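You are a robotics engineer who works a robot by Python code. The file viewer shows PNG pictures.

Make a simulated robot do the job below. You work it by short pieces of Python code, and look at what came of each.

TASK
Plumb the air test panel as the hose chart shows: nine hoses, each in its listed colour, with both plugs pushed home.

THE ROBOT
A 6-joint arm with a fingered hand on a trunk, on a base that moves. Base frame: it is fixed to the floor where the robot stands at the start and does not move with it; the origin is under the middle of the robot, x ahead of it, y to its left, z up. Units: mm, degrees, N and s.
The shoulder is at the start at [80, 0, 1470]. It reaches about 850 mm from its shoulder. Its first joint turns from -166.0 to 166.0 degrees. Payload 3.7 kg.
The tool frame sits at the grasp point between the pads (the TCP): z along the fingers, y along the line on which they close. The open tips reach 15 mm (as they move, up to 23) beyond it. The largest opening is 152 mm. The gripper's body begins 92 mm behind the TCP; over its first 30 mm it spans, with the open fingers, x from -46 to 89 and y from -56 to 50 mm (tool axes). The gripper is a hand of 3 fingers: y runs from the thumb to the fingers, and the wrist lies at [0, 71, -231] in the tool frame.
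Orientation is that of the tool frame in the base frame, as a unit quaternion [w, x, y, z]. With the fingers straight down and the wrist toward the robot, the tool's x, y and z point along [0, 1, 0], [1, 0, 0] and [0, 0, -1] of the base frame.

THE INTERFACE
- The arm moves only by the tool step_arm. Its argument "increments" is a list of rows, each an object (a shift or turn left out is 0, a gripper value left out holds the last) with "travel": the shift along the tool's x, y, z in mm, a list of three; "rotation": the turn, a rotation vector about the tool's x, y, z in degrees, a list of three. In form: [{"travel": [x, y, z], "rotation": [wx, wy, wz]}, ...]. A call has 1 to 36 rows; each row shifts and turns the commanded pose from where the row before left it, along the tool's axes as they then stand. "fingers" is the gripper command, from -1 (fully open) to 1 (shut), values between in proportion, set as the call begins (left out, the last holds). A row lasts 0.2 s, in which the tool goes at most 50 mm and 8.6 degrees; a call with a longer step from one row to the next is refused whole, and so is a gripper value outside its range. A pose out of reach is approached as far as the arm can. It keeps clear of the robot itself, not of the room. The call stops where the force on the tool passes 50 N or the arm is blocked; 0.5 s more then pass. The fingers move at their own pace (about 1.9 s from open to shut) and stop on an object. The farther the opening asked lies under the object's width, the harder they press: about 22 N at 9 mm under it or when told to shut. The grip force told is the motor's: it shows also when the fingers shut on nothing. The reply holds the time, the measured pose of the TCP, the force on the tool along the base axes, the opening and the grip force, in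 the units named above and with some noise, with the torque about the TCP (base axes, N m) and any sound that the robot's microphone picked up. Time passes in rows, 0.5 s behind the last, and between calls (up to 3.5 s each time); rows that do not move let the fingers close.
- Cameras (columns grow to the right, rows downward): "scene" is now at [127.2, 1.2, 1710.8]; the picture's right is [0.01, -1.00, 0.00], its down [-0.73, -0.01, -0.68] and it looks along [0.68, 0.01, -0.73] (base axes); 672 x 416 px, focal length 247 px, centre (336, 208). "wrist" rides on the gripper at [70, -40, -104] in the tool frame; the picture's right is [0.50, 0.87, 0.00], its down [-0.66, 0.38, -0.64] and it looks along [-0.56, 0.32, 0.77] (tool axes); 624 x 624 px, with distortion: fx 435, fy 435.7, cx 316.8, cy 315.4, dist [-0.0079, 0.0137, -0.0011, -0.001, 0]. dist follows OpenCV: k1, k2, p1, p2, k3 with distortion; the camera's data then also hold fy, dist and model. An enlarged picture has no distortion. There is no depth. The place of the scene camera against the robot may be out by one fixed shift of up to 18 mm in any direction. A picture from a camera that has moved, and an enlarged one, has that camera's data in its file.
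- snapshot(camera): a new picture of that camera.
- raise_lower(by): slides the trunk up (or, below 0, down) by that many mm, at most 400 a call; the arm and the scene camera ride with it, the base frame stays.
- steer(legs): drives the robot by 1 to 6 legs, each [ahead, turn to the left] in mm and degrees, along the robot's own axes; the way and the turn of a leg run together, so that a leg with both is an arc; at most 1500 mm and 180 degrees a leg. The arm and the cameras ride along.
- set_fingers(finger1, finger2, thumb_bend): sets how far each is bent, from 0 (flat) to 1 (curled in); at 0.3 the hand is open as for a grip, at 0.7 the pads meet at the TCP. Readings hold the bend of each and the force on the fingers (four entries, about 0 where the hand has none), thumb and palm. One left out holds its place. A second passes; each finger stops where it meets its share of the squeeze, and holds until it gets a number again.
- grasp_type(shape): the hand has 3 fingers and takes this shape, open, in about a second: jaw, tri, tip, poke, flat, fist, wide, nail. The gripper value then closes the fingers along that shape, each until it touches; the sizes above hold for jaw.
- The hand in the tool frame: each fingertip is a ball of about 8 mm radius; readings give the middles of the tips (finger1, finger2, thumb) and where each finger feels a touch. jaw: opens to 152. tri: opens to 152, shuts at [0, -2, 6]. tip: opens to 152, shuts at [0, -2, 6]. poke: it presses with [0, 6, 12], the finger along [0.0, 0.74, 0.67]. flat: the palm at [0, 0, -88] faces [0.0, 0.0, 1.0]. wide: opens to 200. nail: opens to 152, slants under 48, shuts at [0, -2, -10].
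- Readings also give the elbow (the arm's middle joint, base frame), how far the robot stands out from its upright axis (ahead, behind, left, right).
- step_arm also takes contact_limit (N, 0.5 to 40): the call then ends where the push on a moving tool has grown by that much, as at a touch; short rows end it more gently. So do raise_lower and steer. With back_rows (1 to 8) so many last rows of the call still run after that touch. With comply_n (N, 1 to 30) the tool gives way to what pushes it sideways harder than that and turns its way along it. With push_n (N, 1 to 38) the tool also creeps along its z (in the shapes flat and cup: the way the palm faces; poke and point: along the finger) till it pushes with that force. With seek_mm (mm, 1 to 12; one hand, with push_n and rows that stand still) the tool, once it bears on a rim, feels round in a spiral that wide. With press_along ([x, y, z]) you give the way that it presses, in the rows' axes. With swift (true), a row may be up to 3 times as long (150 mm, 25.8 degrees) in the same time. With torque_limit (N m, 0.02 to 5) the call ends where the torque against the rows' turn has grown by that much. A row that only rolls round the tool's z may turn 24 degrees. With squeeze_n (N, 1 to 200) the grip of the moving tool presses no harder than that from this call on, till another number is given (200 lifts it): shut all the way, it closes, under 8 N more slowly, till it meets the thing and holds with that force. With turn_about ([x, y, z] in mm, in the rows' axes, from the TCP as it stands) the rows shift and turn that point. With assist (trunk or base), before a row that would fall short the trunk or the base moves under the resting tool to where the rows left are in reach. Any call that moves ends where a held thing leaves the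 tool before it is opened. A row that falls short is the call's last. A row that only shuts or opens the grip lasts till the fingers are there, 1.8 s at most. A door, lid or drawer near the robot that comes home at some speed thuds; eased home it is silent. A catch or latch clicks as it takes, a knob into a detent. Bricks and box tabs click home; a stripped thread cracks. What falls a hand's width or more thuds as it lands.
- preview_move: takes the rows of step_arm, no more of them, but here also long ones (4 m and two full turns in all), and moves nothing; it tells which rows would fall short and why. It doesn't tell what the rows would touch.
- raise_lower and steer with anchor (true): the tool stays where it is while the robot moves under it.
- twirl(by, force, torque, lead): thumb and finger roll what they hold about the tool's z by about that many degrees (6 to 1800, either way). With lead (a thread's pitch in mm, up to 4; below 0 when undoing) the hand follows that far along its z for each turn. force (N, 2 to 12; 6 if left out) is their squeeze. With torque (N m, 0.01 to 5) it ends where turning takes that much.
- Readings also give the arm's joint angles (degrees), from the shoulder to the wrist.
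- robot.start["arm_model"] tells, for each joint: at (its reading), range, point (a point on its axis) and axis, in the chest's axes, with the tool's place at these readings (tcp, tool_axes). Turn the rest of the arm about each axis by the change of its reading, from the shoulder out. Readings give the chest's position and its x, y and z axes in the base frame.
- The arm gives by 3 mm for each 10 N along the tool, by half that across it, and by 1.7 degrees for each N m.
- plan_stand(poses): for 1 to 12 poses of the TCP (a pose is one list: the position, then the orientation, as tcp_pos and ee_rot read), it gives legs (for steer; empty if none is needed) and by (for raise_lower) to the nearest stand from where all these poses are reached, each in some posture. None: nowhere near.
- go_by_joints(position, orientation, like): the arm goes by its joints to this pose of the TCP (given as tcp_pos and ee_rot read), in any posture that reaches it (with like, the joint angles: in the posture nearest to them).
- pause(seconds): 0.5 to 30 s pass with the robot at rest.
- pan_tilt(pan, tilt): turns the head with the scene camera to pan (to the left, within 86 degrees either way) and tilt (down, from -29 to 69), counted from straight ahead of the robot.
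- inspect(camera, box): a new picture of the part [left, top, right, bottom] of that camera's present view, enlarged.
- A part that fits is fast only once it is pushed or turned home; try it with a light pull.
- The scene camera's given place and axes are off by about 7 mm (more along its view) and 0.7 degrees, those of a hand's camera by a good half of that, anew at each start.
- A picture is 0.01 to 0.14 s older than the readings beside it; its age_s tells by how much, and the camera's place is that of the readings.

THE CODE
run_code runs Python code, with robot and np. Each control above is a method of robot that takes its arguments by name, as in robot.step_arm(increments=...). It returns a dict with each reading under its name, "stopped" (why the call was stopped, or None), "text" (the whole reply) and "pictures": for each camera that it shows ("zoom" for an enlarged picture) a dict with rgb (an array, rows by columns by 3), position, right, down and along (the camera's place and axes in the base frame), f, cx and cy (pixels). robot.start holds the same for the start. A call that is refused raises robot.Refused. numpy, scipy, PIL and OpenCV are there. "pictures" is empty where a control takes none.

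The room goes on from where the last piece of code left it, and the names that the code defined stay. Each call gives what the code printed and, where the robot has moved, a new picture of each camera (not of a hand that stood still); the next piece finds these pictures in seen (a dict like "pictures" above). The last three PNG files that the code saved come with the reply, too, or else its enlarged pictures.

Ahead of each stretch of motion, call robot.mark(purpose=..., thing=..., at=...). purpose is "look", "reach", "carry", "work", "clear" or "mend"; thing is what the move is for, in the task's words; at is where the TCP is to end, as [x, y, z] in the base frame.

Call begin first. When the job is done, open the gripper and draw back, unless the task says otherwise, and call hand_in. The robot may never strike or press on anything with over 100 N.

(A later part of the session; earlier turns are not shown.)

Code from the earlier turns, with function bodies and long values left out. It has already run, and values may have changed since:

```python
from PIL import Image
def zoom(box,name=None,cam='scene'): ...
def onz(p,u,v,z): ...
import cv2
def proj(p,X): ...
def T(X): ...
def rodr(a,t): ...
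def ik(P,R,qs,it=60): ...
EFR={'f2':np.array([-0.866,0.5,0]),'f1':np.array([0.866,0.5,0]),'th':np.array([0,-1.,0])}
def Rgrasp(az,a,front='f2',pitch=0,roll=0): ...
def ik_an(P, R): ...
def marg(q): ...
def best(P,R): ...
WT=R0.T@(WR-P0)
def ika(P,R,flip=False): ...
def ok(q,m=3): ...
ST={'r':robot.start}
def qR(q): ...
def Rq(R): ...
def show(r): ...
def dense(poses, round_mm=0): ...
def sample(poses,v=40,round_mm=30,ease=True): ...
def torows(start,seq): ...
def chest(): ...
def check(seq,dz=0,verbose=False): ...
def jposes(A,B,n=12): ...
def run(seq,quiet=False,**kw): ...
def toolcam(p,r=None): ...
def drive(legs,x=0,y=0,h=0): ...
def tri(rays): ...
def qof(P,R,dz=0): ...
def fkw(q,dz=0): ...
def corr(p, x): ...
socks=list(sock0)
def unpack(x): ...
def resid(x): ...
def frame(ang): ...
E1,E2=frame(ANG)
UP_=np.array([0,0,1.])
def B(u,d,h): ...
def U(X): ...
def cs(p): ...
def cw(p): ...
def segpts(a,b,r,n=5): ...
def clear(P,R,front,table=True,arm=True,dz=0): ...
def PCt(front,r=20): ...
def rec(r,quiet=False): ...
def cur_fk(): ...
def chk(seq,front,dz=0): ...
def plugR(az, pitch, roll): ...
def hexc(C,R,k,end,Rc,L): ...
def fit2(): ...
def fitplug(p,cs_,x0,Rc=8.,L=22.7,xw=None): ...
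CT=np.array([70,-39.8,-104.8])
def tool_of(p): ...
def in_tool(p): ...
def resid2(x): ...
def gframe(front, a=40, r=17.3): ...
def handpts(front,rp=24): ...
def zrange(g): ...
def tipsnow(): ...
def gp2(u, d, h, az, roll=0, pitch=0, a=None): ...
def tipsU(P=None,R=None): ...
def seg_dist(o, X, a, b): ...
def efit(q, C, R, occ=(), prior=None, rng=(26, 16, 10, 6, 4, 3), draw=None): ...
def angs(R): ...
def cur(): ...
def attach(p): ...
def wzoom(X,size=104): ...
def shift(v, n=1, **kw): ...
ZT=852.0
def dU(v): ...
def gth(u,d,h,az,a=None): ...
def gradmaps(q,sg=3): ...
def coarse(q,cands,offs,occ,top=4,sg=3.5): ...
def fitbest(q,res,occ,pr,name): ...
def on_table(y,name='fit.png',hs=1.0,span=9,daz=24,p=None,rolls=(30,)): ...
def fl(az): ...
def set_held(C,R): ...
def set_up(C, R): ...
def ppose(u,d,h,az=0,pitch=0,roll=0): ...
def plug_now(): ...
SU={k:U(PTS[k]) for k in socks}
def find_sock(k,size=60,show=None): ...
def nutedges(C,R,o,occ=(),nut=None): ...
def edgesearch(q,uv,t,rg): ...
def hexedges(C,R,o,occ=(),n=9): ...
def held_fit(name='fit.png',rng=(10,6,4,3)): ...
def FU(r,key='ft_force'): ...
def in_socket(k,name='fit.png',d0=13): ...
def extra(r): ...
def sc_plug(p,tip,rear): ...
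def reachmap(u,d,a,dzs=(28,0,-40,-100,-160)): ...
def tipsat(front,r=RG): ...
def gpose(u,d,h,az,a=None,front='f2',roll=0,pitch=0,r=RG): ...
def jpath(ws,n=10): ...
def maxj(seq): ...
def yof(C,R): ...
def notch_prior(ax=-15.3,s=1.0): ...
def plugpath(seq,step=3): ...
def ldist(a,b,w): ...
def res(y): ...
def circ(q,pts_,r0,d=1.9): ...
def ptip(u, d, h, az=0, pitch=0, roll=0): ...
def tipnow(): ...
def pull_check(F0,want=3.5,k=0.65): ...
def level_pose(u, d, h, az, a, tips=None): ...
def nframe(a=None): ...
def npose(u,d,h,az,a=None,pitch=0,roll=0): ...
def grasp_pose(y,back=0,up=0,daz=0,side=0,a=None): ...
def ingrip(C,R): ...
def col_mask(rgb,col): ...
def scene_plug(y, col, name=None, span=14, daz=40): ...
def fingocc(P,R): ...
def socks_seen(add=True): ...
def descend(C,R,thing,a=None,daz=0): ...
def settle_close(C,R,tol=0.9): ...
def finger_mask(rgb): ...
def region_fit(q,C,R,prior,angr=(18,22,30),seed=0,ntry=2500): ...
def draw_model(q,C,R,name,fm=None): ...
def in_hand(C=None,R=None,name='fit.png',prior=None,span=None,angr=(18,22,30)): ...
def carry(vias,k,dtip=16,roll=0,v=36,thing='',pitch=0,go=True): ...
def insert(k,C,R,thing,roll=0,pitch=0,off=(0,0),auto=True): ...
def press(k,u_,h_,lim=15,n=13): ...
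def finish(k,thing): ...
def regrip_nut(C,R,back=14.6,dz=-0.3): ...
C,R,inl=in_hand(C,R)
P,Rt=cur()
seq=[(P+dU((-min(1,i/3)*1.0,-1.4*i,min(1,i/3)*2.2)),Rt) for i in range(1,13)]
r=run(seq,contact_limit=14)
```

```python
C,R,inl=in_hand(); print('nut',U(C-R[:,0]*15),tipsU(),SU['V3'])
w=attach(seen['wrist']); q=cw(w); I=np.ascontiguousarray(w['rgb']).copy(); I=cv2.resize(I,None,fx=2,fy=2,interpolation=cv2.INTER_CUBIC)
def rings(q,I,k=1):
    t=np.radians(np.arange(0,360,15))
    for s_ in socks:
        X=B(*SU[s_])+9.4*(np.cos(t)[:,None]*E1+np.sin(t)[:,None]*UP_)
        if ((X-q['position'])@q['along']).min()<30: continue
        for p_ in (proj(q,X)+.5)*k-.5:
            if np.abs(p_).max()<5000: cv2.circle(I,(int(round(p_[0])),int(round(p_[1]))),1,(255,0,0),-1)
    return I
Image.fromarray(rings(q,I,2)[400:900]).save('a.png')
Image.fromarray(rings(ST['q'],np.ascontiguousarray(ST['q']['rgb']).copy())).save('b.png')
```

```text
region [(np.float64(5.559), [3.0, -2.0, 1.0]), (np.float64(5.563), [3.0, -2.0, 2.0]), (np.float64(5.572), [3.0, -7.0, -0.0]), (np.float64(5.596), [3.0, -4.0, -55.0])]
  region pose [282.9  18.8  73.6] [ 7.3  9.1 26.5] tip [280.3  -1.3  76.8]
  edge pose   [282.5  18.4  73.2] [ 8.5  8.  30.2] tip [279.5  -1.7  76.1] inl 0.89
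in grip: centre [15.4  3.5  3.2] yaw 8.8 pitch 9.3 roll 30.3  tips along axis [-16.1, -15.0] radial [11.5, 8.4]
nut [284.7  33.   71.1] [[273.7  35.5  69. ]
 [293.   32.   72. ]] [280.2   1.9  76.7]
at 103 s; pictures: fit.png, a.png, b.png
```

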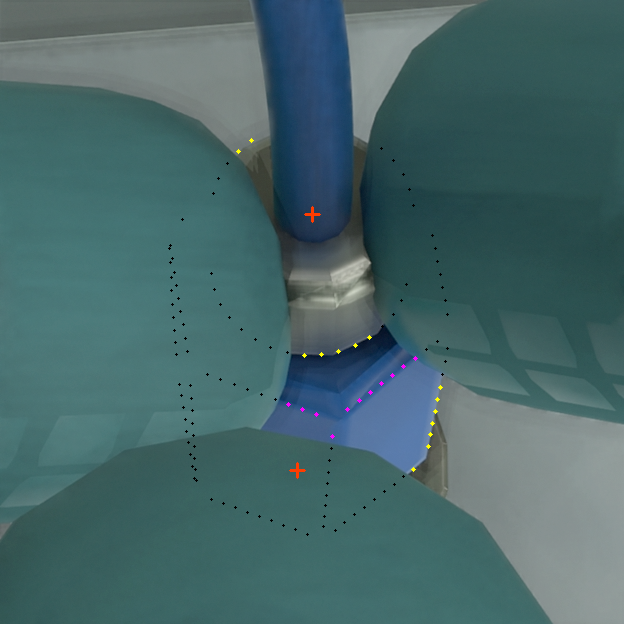

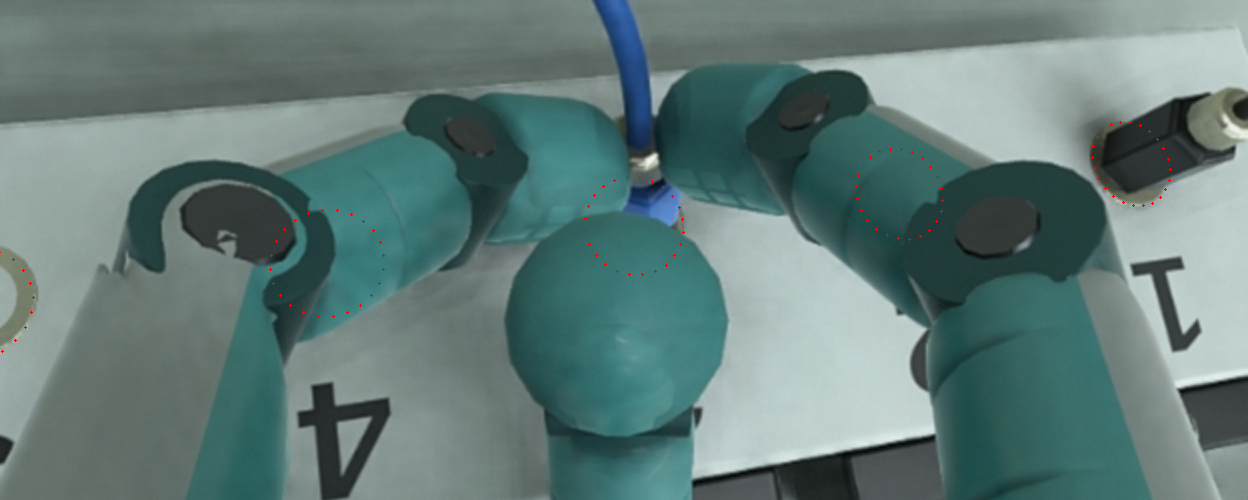

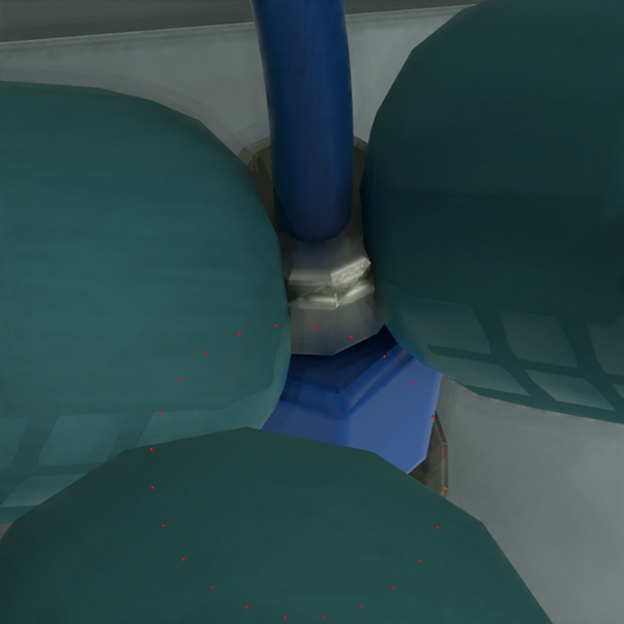

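```python
robot.mark(purpose='mend',thing='straighten the cocked blue plug in valve 3',at=[float(x) for x in cur()[0]+dU((-4,1,5.5))])
r=shift((-4.0,1.5,5.5),4); print(FU(r),tipsU())
C,R,inl=in_hand(C,plugR(2,2,28)); print('nut',U(C-R[:,0]*15))
```

```text
t 103.9 stop None tcp [1044.5, 26.2, 932.6] F [-6.5, -3.0, -1.7] M [-0.01, 0.11, -0.15] bend [0.67, 1.0, 0.69] ff [10.3, 0.0, 0.1, 0.0, 19.6, 0.1]
   tips [[12.0, 6.9, 7.2], [19.4, -10.9, -46.9], [0.1, -9.7, 3.5]] q [-15.0, 12.7, 0.0, 82.7, -26.3, -83.8, -42.3] chest [478.1, 59.5, 1476.5] base [484.4, 63.3, -12.3]
   ! touch: [[9.9, 2.5, 7.3], -, [-0.2, -5.8, 10.3]]
[ 4.4  5.7 -1.7] [[272.6  35.6  72.3]
 [293.1  32.5  73.2]]
  region [(np.float64(5.612), [4.0, -0.0, -0.0]), (np.float64(5.618), [4.0, 0.0, -0.0]), (np.float64(5.643), [4.0, 0.0, 0.0]), (np.float64(5.663), [2.0, -11.0, -0.0])]
  region pose [282.5  19.   75.1] [ 5.1  3.9 27.6] tip [280.7  -1.4  76.4]
  edge pose   [282.1  18.2  74.7] [ 5.5  3.2 31. ] tip [280.1  -2.2  75.8] inl 0.69
in grip: centre [16.6  2.4  1.3] yaw 6.1 pitch 4.7 roll 31.4  tips along axis [-16.6, -15.4] radial [11.2, 9.6]
nut [283.5  33.1  73.9]
at 104 s; pictures: scene, wrist, fit.png
```

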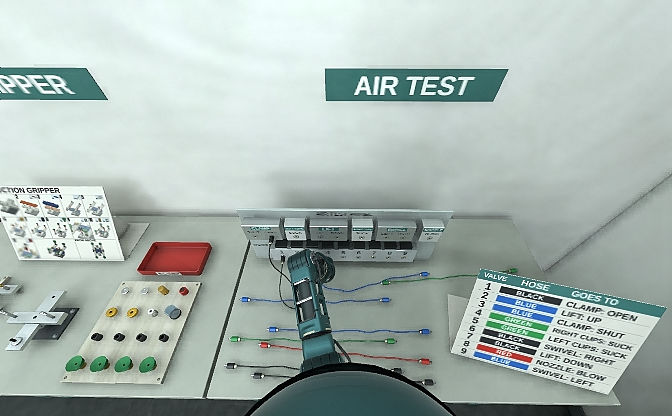

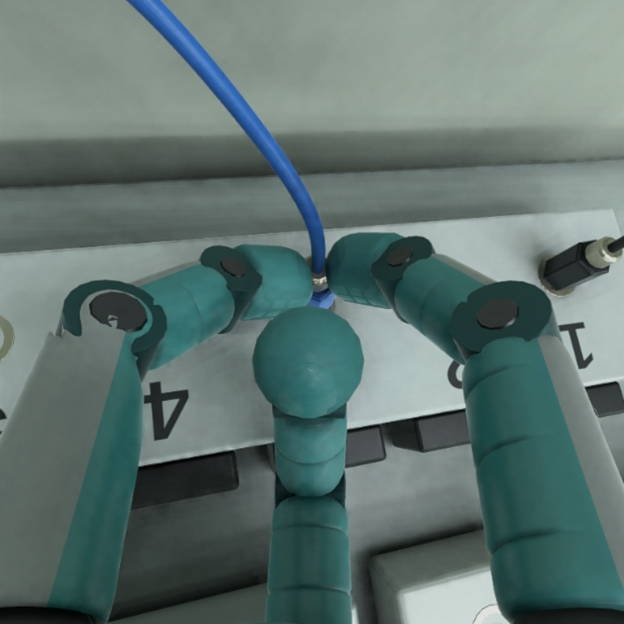

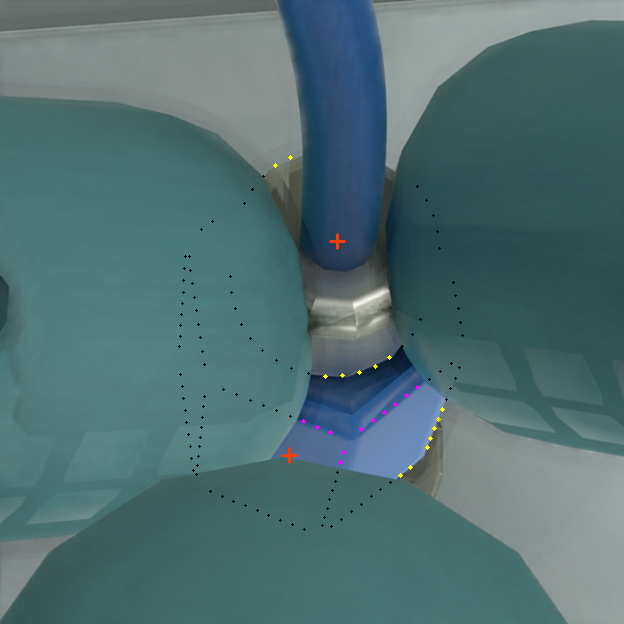

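```python
P,Rt=cur(); N=C-R[:,0]*15
seq=[]
for t in (.25,.5,.75,1):
    Q=rodr(UP_,np.radians(-9*t)); seq.append((N+Q@(P-N)+dU((0.3,1.0,1.5))*t,Q@Rt))
r=run(seq); print(FU(r),tipsU())
C,R,inl=in_hand(C,plugR(1,1,28)); print('nut',U(C-R[:,0]*15))
```

```text
t 105.2 stop None tcp [1044.9, 29.4, 934.2] F [-2.7, -0.5, -1.4] M [-0.03, 0.09, -0.05] bend [0.67, 1.0, 0.69] ff [10.5, 0.0, 0.0, 0.0, 15.8, 0.0]
   tips [[12.0, 6.9, 7.2], [19.4, -10.9, -46.9], [0.1, -9.7, 3.5]] q [-17.7, 14.0, 0.0, 81.3, -27.8, -89.0, -32.0] chest [478.6, 59.4, 1477.3] base [484.5, 63.3, -12.2]
   ! touch: [[8.1, 1.6, 7.0], -, [1.7, -6.1, 8.6]]
[ 1.1  2.5 -1.4] [[269.9  34.   74.4]
 [290.7  34.1  75.2]]
  region [(np.float64(5.863), [3.0, 5.0, -2.0]), (np.float64(5.967), [-3.0, -2.0, 8.0]), (np.float64(5.988), [-4.0, -13.0, -2.0]), (np.float64(5.993), [-4.0, -10.0, -1.0])]
  region pose [280.   19.2  75.8] [ 5.5 -1.9 25.8] tip [278.1  -1.2  75.1]
  edge pose   [279.5  18.6  75.5] [ 6.1 -2.6 25.7] tip [277.3  -1.7  74.5] inl 0.86
in grip: centre [15.8  4.8  0. ] yaw 15.5 pitch -0.9 roll 25.6  tips along axis [-14.2, -16.6] radial [11.3, 9.5]
nut [281.1  33.5  76.2]
at 105 s; pictures: scene, wrist, fit.png
```

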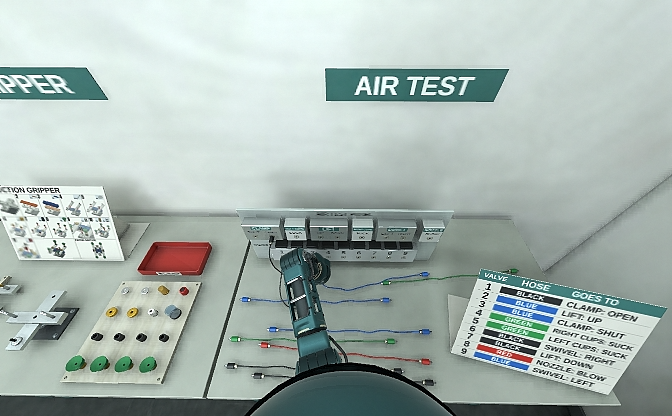

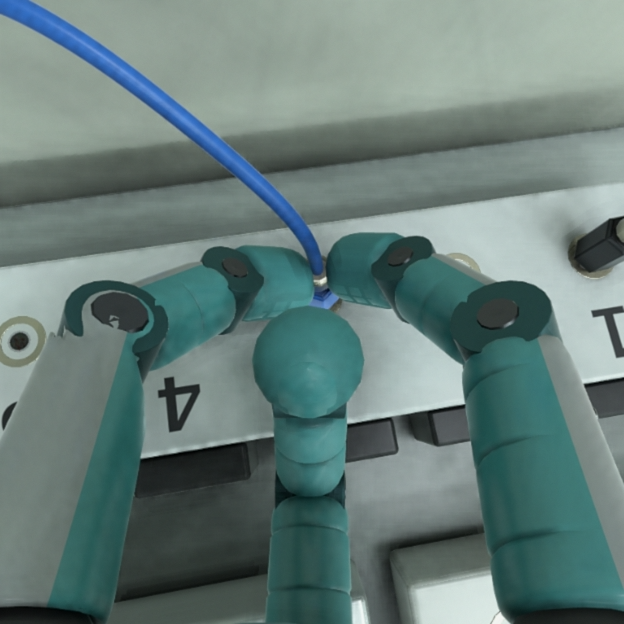

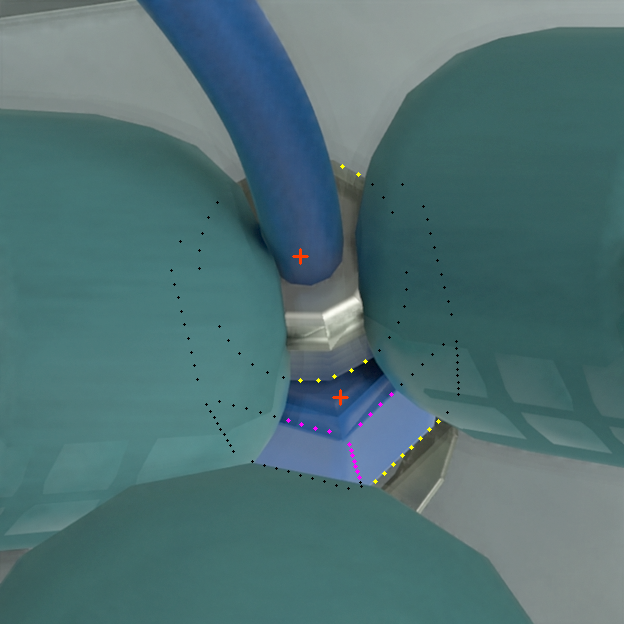

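```python
robot.mark(purpose='work',thing='press blue plug home in valve 3',at=[float(x) for x in cur()[0]+E2*6])
P,Rt=cur(); seq=[(P+dU((0,-1.4*i,0)),Rt) for i in range(1,14)]
r=run(seq,contact_limit=16); print('pressed: F',FU(r),tipsU(),'heard',r.get('heard'))
if 'snap' in str(r.get('heard')): finish('V3','blue plug in valve 3')
else: C,R,inl=in_hand(C,plugR(1,1,28)); print('nut',U(C-R[:,0]*15))
```

```text
t 108.5 stop stopped in row 13: the force on the tool changed by as much as was asked; the commanded pose now lies on the row's line, as far along as the tool got tcp [1049.4, 25.2, 932.5] F [-5.6, 0.8, 1.0] M [0.04, 0.06, -0.06] bend [0.66, 1.0, 0.69] ff [12.6, 0.0, 0.0, 0.0, 14.9, 0.0]
   tips [[12.5, 7.1, 7.3], [19.4, -10.9, -46.9], [-0.5, -8.4, 2.2]] q [-17.0, 15.9, 0.0, 78.5, -27.6, -89.1, -32.8] chest [476.1, 60.6, 1476.7] base [484.7, 63.3, -12.2]
   ! touch: [[10.2, 2.5, 7.0], -, [1.2, -5.1, 8.3]]
   ! heard: snap
STOPPED stopped in row 13: the force on the tool changed by as much as was asked; the commanded pose now lies on the row's line, as far along as the tool got
pressed: F [0.4 5.6 1. ] [[271.9  29.6  72. ]
 [292.6  29.3  75. ]] heard snap
pull [ 0.  -2.2  0.8] ff [12.1, 0.1, 0.0, 0.0, 12.7, 0.1] tips [[271.0, 30.0, 73.2], [290.7, 29.9, 76.8]] None
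[[19.2, 10.6, 5.9], [19.4, -10.9, -46.9], [-0.7, -20.8, -0.3]] None
in socket [280.6  12.2  76.3] [ 3.2  3.1 23.7] inl 0.92 sc 0.64 pin at face [-0.2  0.   0.2]
at 111 s; pictures: scene, wrist, a.png
```

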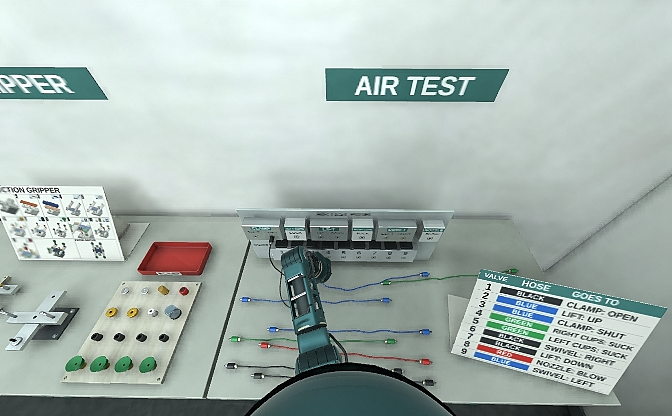

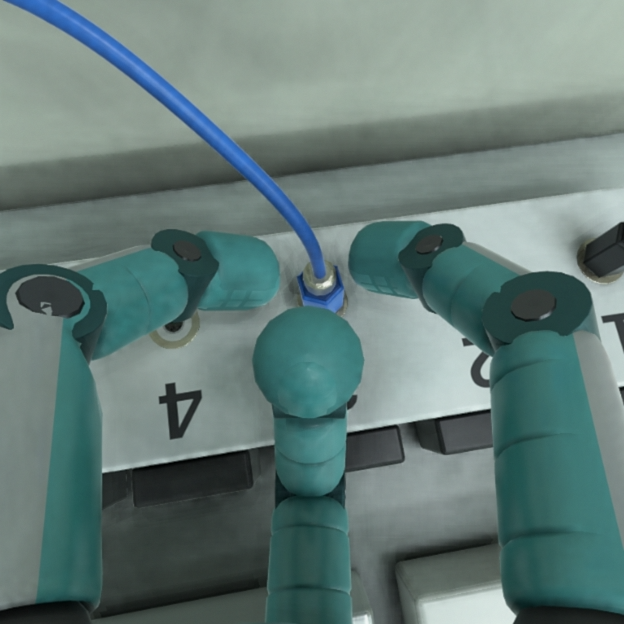

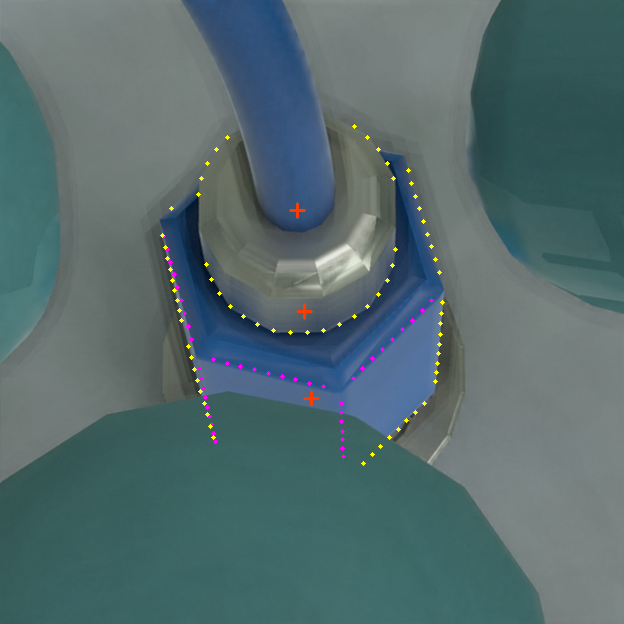

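```python
P,Rt=cur(); hk=level_pose(112,108,24,0,38)
way=[cur(),(P+dU((0,35,30)),Rt),level_pose(240,170,150,0,38),level_pose(125,165,110,0,38),hk]
seq=sample(way,v=42,round_mm=30)
if chk(seq,'f2'):
    robot.mark(purpose='reach',thing='second blue hose (swing its left end clear of hose 1)',at=[float(x) for x in hk[0]])
    r=run(seq); print(tipsU())
    p=zoom([215,200,465,390],'s.png')
```

```text
rows 11 margin 1.3 qmin [ -47.    0.   59.  -31. -114.  -35.] qmax [-18.  21. 114. -28. -88.  -4.] maxstep 12.6
clear panel 33.0 (pt 8) table 15.8
t 113.3 stop None tcp [1015.5, 211.7, 881.6] F [1.1, -0.3, -1.0] M [0.03, -0.02, 0.0] bend [0.63, 1.0, 0.61] ff [0.0, 0.0, 0.0, 0.0, 0.1, 0.0]
   tips [[19.2, 10.6, 5.9], [19.4, -10.9, -46.9], [0.2, -19.2, 0.2]] q [-43.8, 21.7, 0.0, 58.3, -27.8, -87.4, -4.1] chest [478.7, 61.5, 1478.2] base [484.5, 63.3, -12.2]
[[ 91.2 107.9  22.1]
 [127.  107.7  22.1]]
at 113 s; pictures: scene, wrist, s.png
```

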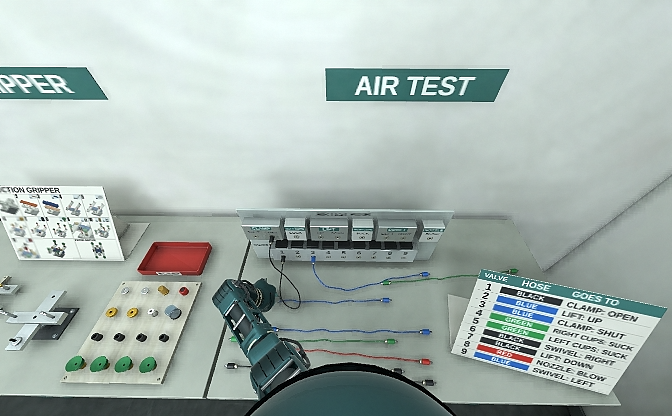

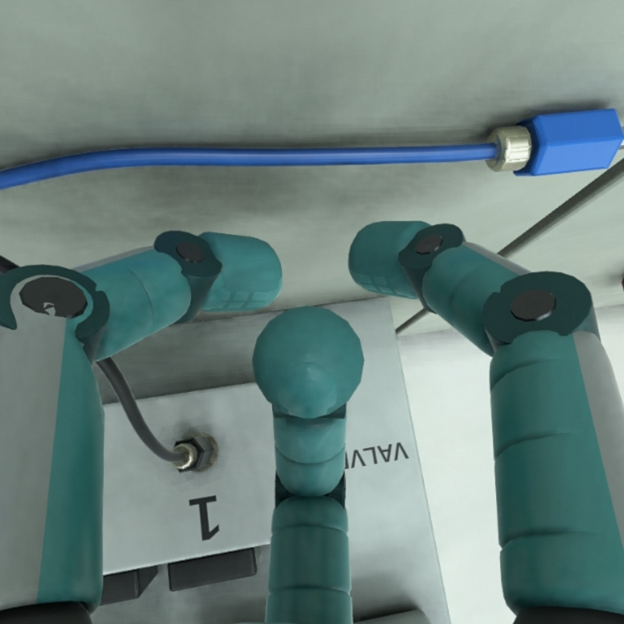

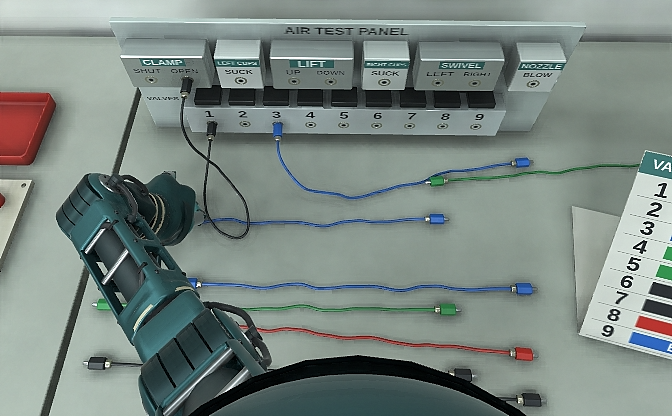

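```python
way=[cur(),level_pose(116,114,8.4,0,38),level_pose(122,182,8.4,0,38),level_pose(120,174,28,0,38)]
seq=sample(way[:2],v=14,round_mm=0)+sample(way[1:3],v=20)+sample(way[2:],v=20)
if chk(seq,'f2'):
    robot.mark(purpose='work',thing='swing the second blue hose toward me',at=[float(x) for x in way[-1][0]])
    r=run(seq); print(tipsU())
    p=zoom([215,200,465,390],'s.png')
```

```text
rows 12 margin 18.8 qmin [-51.  10.  56. -28. -96.  -4.] qmax [-44.  21.  76. -27. -85.   1.] maxstep 3.8
clear panel 90.0 (pt 8) table 0.3
t 116.1 stop None tcp [947.5, 213.7, 889.3] F [-0.6, -0.6, -0.5] M [-0.01, -0.02, 0.05] bend [0.63, 1.0, 0.61] ff [0.0, 0.1, 0.0, 0.0, 0.0, 0.0]
   tips [[19.2, 10.6, 5.9], [19.4, -10.9, -46.9], [0.2, -19.2, 0.2]] q [-50.2, 10.2, 0.0, 76.8, -27.3, -96.4, -1.6] chest [478.6, 61.3, 1478.1] base [484.5, 63.3, -12.2]
[[103.8 175.4  28.9]
 [139.6 175.2  29. ]]
at 116 s; pictures: scene, wrist, s.png
```

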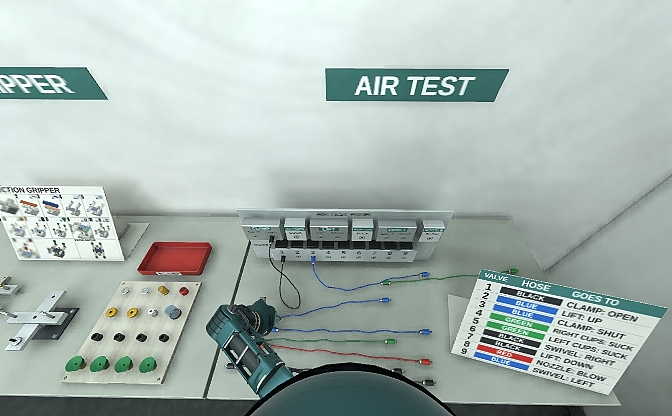

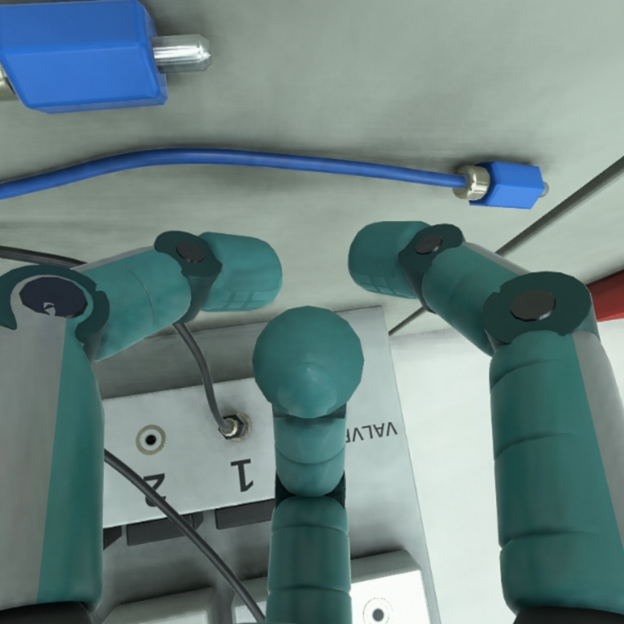

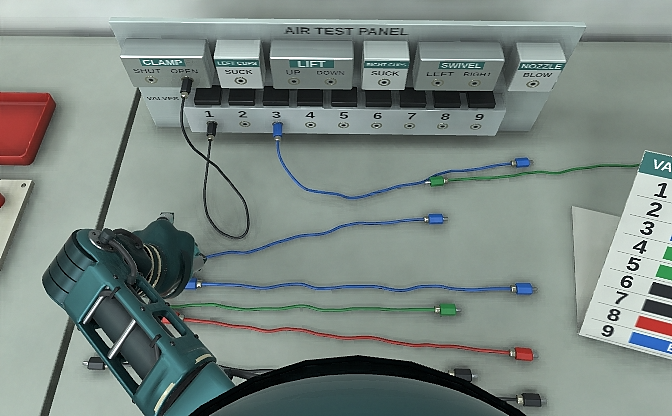

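```python
q=cw(attach(seen['wrist'])); a_=U(onz(q,546,188,ZT+8)); b_=U(onz(q,465,182,ZT+8)); f_=(a_-b_)/np.linalg.norm(a_-b_); y0=np.r_[((a_+b_)/2)[:2],np.degrees(np.arctan2(-f_[0],-f_[1]))]; print(y0)
C,R,p=on_table(y0,span=6,daz=15)
socks_seen()
PRE=(EFR['f1']*21.8+[0,0,6.0],np.array([0,-19.3,0.])); FIN=(np.array([11.6,6.6,7.2]),np.array([0,-9.8,1.8]))
c,G=nframe(); print([G.T@(t-c) for t in PRE+FIN],G.T@(CT-c),G.T@(WT-c))
y=yof(C,R); g=grasp_pose(y); print('cam',U(g[0]+g[1]@CT),'palm rear',U(g[0]+g[1]@[0,0,-130]),qof(*g),qof(*grasp_pose(y,12,35)))
```

```text
[ 51.7 166.4  71.9]
plug [ 53.8 167.6   8.7] [69.9 -0.4 29.8] inliers 0.95 score 0.79
V2 [224.7   1.9  77.3] [-0.5  0.   0.6] 3052 0.98
[array([-4.7, 17.4, -1.8]), array([ -4. , -18.7,  -1.8]), array([-0. , 10.3, -1.1]), array([  0. , -10.3,   1.1])] [-126.3  -19.    34.8] [-122.4   16.   212.7]
cam [192.1 198.   44.9] palm rear [151.  175.9 115.3] [-34.9   9.6  72.1 -11.9 -53.8 -82.4] [-33.8   6.5  83.9 -10.2 -62.2 -85.7]
at 116 s; pictures: fit.png
```

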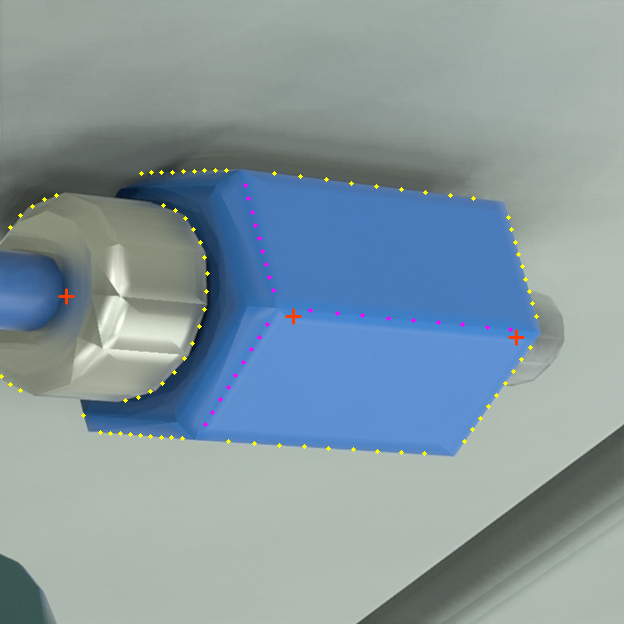

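```python
AXG=13.6
def approach(C,R,thing,vias=(),a=None,v=38):
    y=yof(C,R); up=float(np.clip(U(C)[2]-8.3,-.5,3))
    g=grasp_pose(y,back=1.5,up=up+2.5,a=a)
    seq=sample([cur()]+list(vias)+[grasp_pose(y,8,24+up,a=a),g],v=v,round_mm=14)
    seq=seq[:-1]+[seq[-1]]
    if not chk(seq,'f2'): return None
    robot.mark(purpose='reach',thing=thing,at=[float(x) for x in g[0]])
    r=run(seq,quiet=True); print(FU(r),tipsU().round(1).tolist())
    C,R,p=on_table(y,span=4,daz=9,hs=1.0,rolls=(angs(R)[2],)); ingrip(C,R); return C,R
def close_on(C,R,a=None):
    P,Rt=cur(); c,G=nframe(a); f=R[:,0].copy(); f[2]=0; f/=np.linalg.norm(f)
    want=C-f*AXG-UP_*0.3; az=angs(R)[0]; g=npose(*U(want),az,a)
    print('trim',U(want)-U(P+Rt@c))
    r=run(sample([cur(),g],v=5,ease=False),quiet=True); P,Rt=cur(); print(FU(r),tipsU().round(1).tolist(),'err',U(P+Rt@c)-U(want))
    r=rec(robot.set_fingers(finger1=0.75,thumb_bend=0.665),quiet=True); print(FU(r,'mean force'),r['finger forces'],r['bend'],r['fingertips'],tipsU().round(1).tolist(),'dist %.1f'%np.linalg.norm(np.subtract(*tipsnow())))
    return in_hand(C,R)
out=approach(C,R,'second blue hose, left plug')
if out: C,R,inl=close_on(*out)
```

```text
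rows 13 margin 19.9 qmin [-50.   4.  73. -29. -95. -84.] qmax [-34.  10.  85. -11. -55.  -4.] maxstep 8.9
clear panel 121.3 (pt 34) table 3.0
[0.1 0.3 0.2] [[66.6, 190.2, 12.0], [78.0, 156.3, 11.8]]
plug [ 53.5 166.5   9.1] [70.7 -0.  30. ] inliers 0.99 score 0.78
in grip: centre [15.5 -0.3 -4.8] yaw 1.0 pitch 0.1 roll 29.7  tips along axis [-20.2, -19.7] radial [18.2, 18.0]
trim [-1.6 -1.1 -5.1]
[-0.4  0.1  3.8] [[65.1, 188.3, 7.8], [76.5, 154.9, 8.1]] err [ 0.4 -0.1  1.2]
[-0.   0.2  1.3] [5.8, 0.0, 0.0, 0.1, 5.7, 0.0] [0.68, 1.0, 0.66] [[12.3, 7.5, 6.0], [19.4, -10.9, -46.9], [-0.2, -10.7, -0.9]] [[64.5, 181.5, 7.8], [73.0, 160.2, 11.0]] dist 23.1
  region [(np.float64(5.515), [4.0, -1.0, -2.0]), (np.float64(5.53), [3.0, -0.0, -1.0]), (np.float64(5.639), [7.0, 7.0, -3.0]), (np.float64(5.639), [7.0, 7.0, -2.0])]
  region pose [ 53.9 164.9  10.3] [73.6  2.3 27.8] tip [ 34.2 159.1  11.1]
  edge pose   [ 53.8 164.9  10.4] [73.6  2.5 28. ] tip [ 34.1 159.1  11.3] inl 0.82
in grip: centre [14.7 -0.9  2.3] yaw 3.1 pitch 2.5 roll 28.3  tips along axis [-15.1, -17.1] radial [13.1, 10.0]
at 121 s; pictures: scene, wrist, fit.png
```

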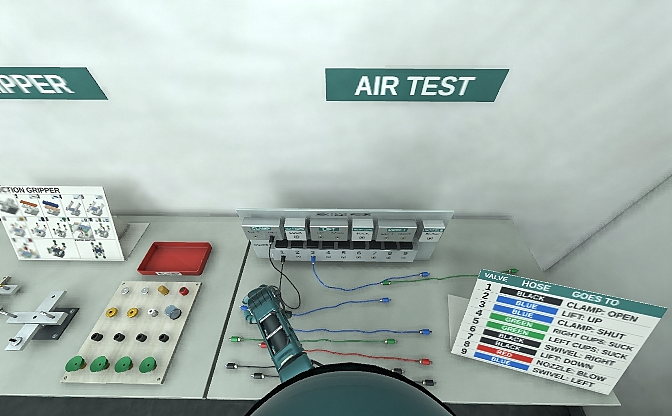

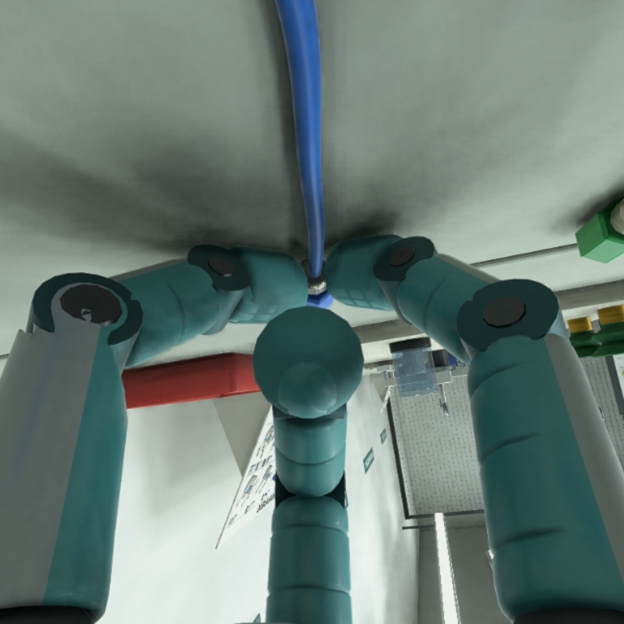

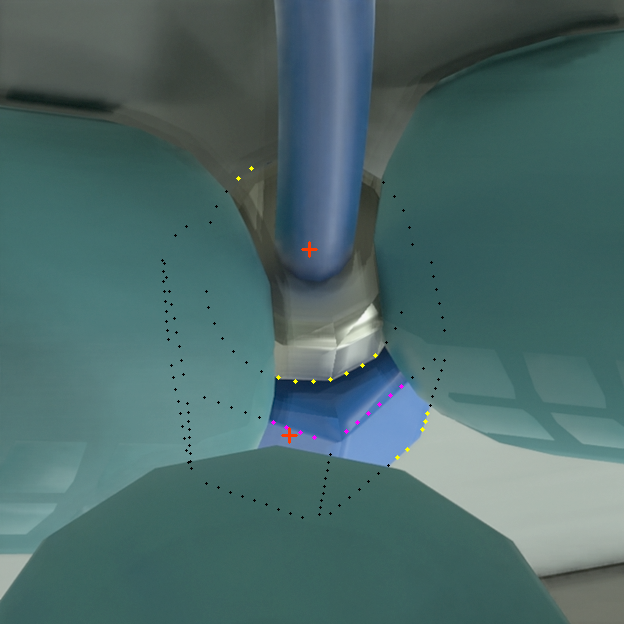

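```python
r=rec(robot.pause(seconds=0.6)); print(FU(r,'mean force'),tipsU().round(1).tolist(),'dist %.1f'%np.linalg.norm(np.subtract(*tipsnow())))
C,R,inl=in_hand(C,R)
```

```text
t 121.5 stop None tcp [959.8, 269.1, 866.3] F [0.2, 0.0, -0.8] M [-0.03, 0.05, -0.03] bend [0.68, 1.0, 0.66] ff [5.8, 0.0, 0.2, 0.0, 6.1, 0.1]
   tips [[12.3, 7.5, 6.0], [19.4, -10.9, -46.9], [-0.2, -10.7, -0.9]] q [-34.8, 9.8, 0.0, 71.4, -11.8, -53.1, -83.0] chest [479.8, 61.0, 1478.3] base [484.5, 63.3, -12.2]
   ! touch: [[9.1, 2.2, 6.5], -, [4.5, -6.9, 6.4]]
[-0.2  0.   0.2] [[64.6, 181.6, 7.9], [73.1, 160.3, 11.0]] dist 23.1
  region [(np.float64(5.567), [-1.0, -1.0, -1.0]), (np.float64(5.574), [-0.0, -1.0, -5.0]), (np.float64(5.574), [-1.0, -1.0, -2.0]), (np.float64(5.577), [-1.0, -1.0, -1.0])]
  region pose [ 53.8 165.1  10.6] [72.5  3.  27.1] tip [ 34.3 158.9  11.7]
  edge pose   [ 54.2 165.2  10.7] [73.1  2.8 26.8] tip [ 34.6 159.2  11.7] inl 0.77
in grip: centre [14.3 -0.8  2.6] yaw 2.6 pitch 2.8 roll 27.1  tips along axis [-14.9, -16.6] radial [12.9, 10.2]
at 122 s; pictures: scene, wrist, fit.png
```

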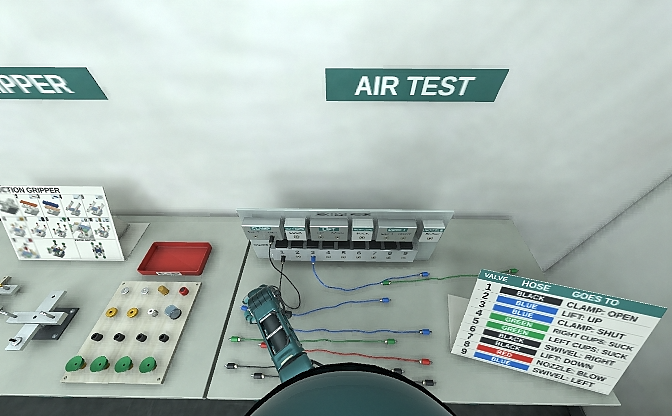

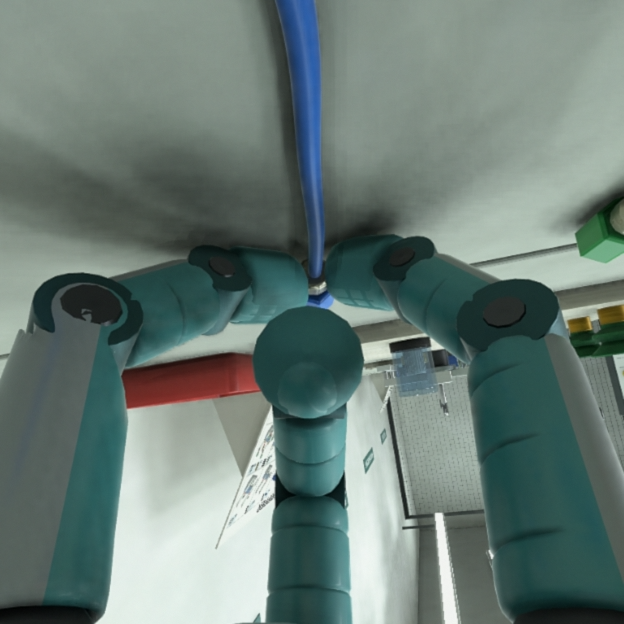

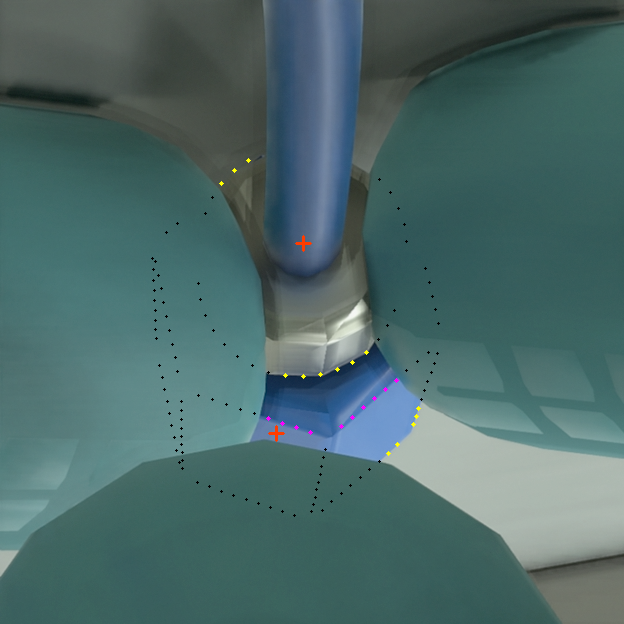

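```python
r=rec(robot.set_fingers(finger1=0.76,thumb_bend=0.675)); print(FU(r,'mean force'),tipsU().round(1).tolist(),'dist %.1f'%np.linalg.norm(np.subtract(*tipsnow())))
C,R,inl=in_hand(C,R)
P,Rt=cur(); print('pinch mid in plug frame',R.T@(P+Rt@np.mean(tipsnow(),axis=0)-C))
```

```text
t 122.4 stop None tcp [959.9, 269.1, 866.7] F [0.4, 0.1, 0.4] M [-0.01, 0.01, 0.02] bend [0.67, 1.0, 0.69] ff [13.2, 0.1, 0.1, 0.0, 14.2, 0.0]
   tips [[13.3, 7.2, 6.4], [19.4, -10.9, -46.9], [0.0, -8.4, 2.6]] q [-34.8, 9.9, 0.0, 71.4, -11.8, -53.2, -83.1] chest [479.7, 60.9, 1478.4] base [484.5, 63.3, -12.2]
   ! touch: [[10.2, 2.6, 6.8], -, [5.1, -4.9, 8.1]]
[ 0.2 -0.  -0.1] [[64.9, 181.8, 7.5], [69.4, 161.6, 9.9]] dist 20.8
  region [(np.float64(5.628), [11.0, -1.0, 3.0]), (np.float64(5.634), [10.0, -1.0, 4.0]), (np.float64(5.636), [11.0, -1.0, 1.0]), (np.float64(5.642), [10.0, -1.0, 5.0])]
  region pose [ 51.1 168.5  11.7] [82.5  8.4 29. ] tip [ 31.  165.9  14.8]
  edge pose   [ 51.9 168.6  12. ] [82.   8.8 28.5] tip [ 31.8 165.7  15.2] inl 0.88
in grip: centre [15.1  3.4  3.4] yaw 11.5 pitch 8.9 roll 28.8  tips along axis [-15.2, -16.6] radial [11.5, 9.4]
pinch mid in plug frame [-15.9   0.4  -1.3]
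at 122 s; pictures: scene, wrist, fit.png
```

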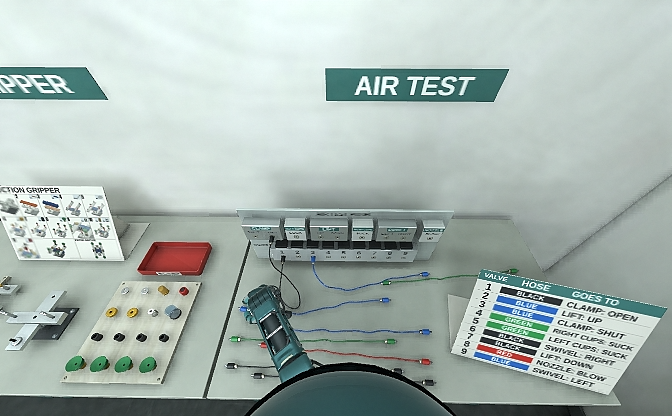

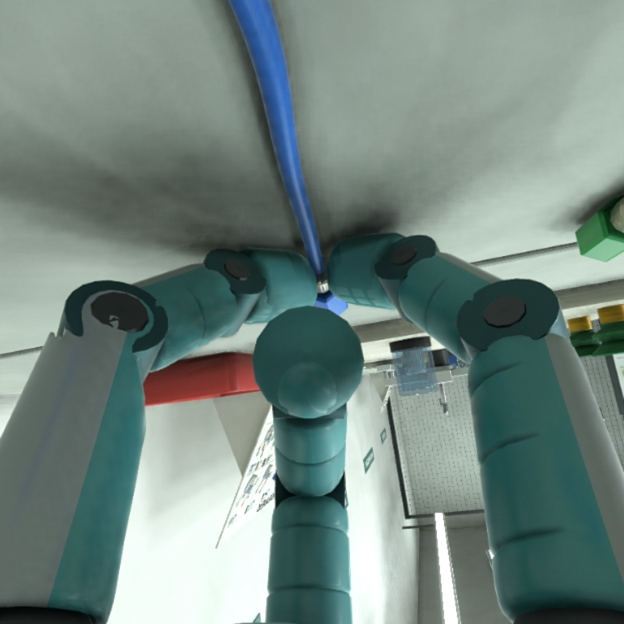

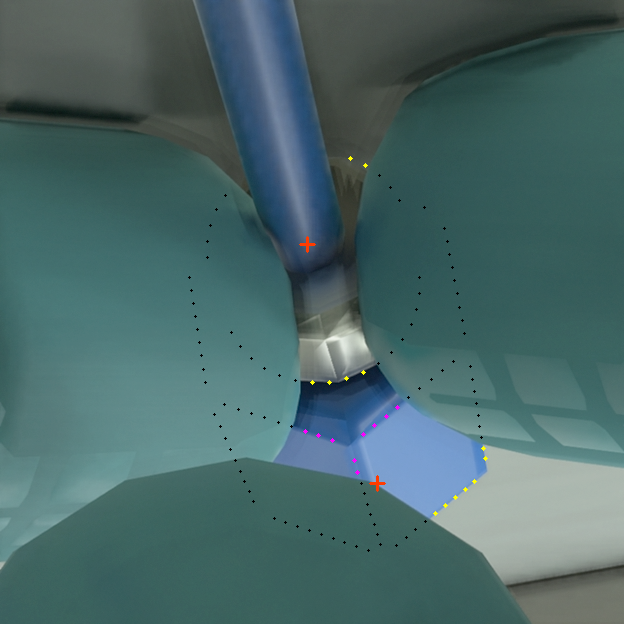

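```python
set_held(C,R); set_up(C,R)
r=carry([ppose(58,178,42,78,8),ppose(150,215,80,45,10),ppose(258,150,112,12,8),ppose(240,75,92,3,3)],'V2',thing='blue hose plug to valve 2',go=False)
print(clear(*ptip(225,-8.3,76.7),'f2'))
```

```text
rows 16 margin 10.6 qmin [ -42.  -11.   72.  -30. -104.  -81.] qmax [-27.  22. 112. -13. -58. -20.] maxstep 11.8
clear panel 32.7 (pt 8) table 12.0
[[55, 173, 25, 80, 8], [101, 196, 60, 62, 9], [158, 209, 82, 43, 10], [221, 172, 101, 23, 9], [246, 101, 99, 6, 5], [225, 36, 77, 0, 0]]
((np.float64(9.7232608890094), 8), np.float64(66.33976863307464))
at 122 s; pictures: none, as the robot has not moved
```

```python
r=carry([ppose(58,178,42,78,8),ppose(150,215,80,45,10),ppose(258,150,112,12,8),ppose(240,75,92,3,3)],'V2',thing='blue hose plug to valve 2')
def pre_look(k):
    C,R,inl=in_hand(); P,Rt=cur(); mid=P+Rt@np.mean(tipsnow(),axis=0)
    print('nut',U(C-R[:,0]*15.5),'pinch',U(mid),'socket',SU[k])
    w=attach(robot.snapshot(camera='wrist')['pictures']['wrist']); I=cv2.resize(np.ascontiguousarray(w['rgb']),None,fx=2,fy=2,interpolation=cv2.INTER_CUBIC)
    Image.fromarray(rings(cw(w),I,2)[380:860]).save('a.png'); return C,R
C,R=pre_look('V2')
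```

```text
rows 16 margin 10.6 qmin [ -42.  -11.   72.  -30. -104.  -81.] qmax [-27.  22. 112. -13. -58. -20.] maxstep 11.8
clear panel 32.7 (pt 8) table 12.0
[[55, 173, 25, 80, 8], [101, 196, 60, 62, 9], [158, 209, 82, 43, 10], [221, 172, 101, 23, 9], [246, 101, 99, 6, 5], [225, 36, 77, 0, 0]]
t 126.2 stop None tcp [1041.8, 86.4, 932.3] F [-0.4, 0.2, -0.3] M [0.04, 0.0, -0.02] bend [0.67, 1.0, 0.69] ff [11.7, 0.0, 0.0, 0.0, 13.5, 0.0]
   tips [[13.3, 7.2, 6.4], [19.4, -10.9, -46.9], [0.0, -8.4, 2.6]] q [-26.7, 21.9, 0.0, 71.2, -26.6, -101.1, -19.6] chest [479.8, 61.1, 1478.4] base [484.5, 63.3, -12.2]
   ! touch: [[10.8, 2.6, 6.3], -, [5.0, -4.9, 7.9]]
  region [(np.float64(5.609), [1.0, -2.0, 57.0]), (np.float64(5.644), [2.0, -1.0, -2.0]), (np.float64(5.687), [3.0, -1.0, -1.0]), (np.float64(5.718), [0.0, -7.0, -17.0])]
  region pose [224.4  34.8  75.3] [ 0.5  2.6 86.1] tip [224.2  14.4  76.2]
  edge pose   [224.   34.7  75.1] [ 0.5  2.  90.3] tip [223.9  14.2  75.8] inl 0.88
in grip: centre [15.1  3.4  3.8] yaw 11.7 pitch 10.8 roll 90.5  tips along axis [-15.3, -16.6] radial [11.6, 9.3]
nut [224.2  50.2  74.6] pinch [223.1  50.6  73.8] socket [225.1   1.9  76.7]
at 126 s; pictures: scene, wrist, fit.png, a.png
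```

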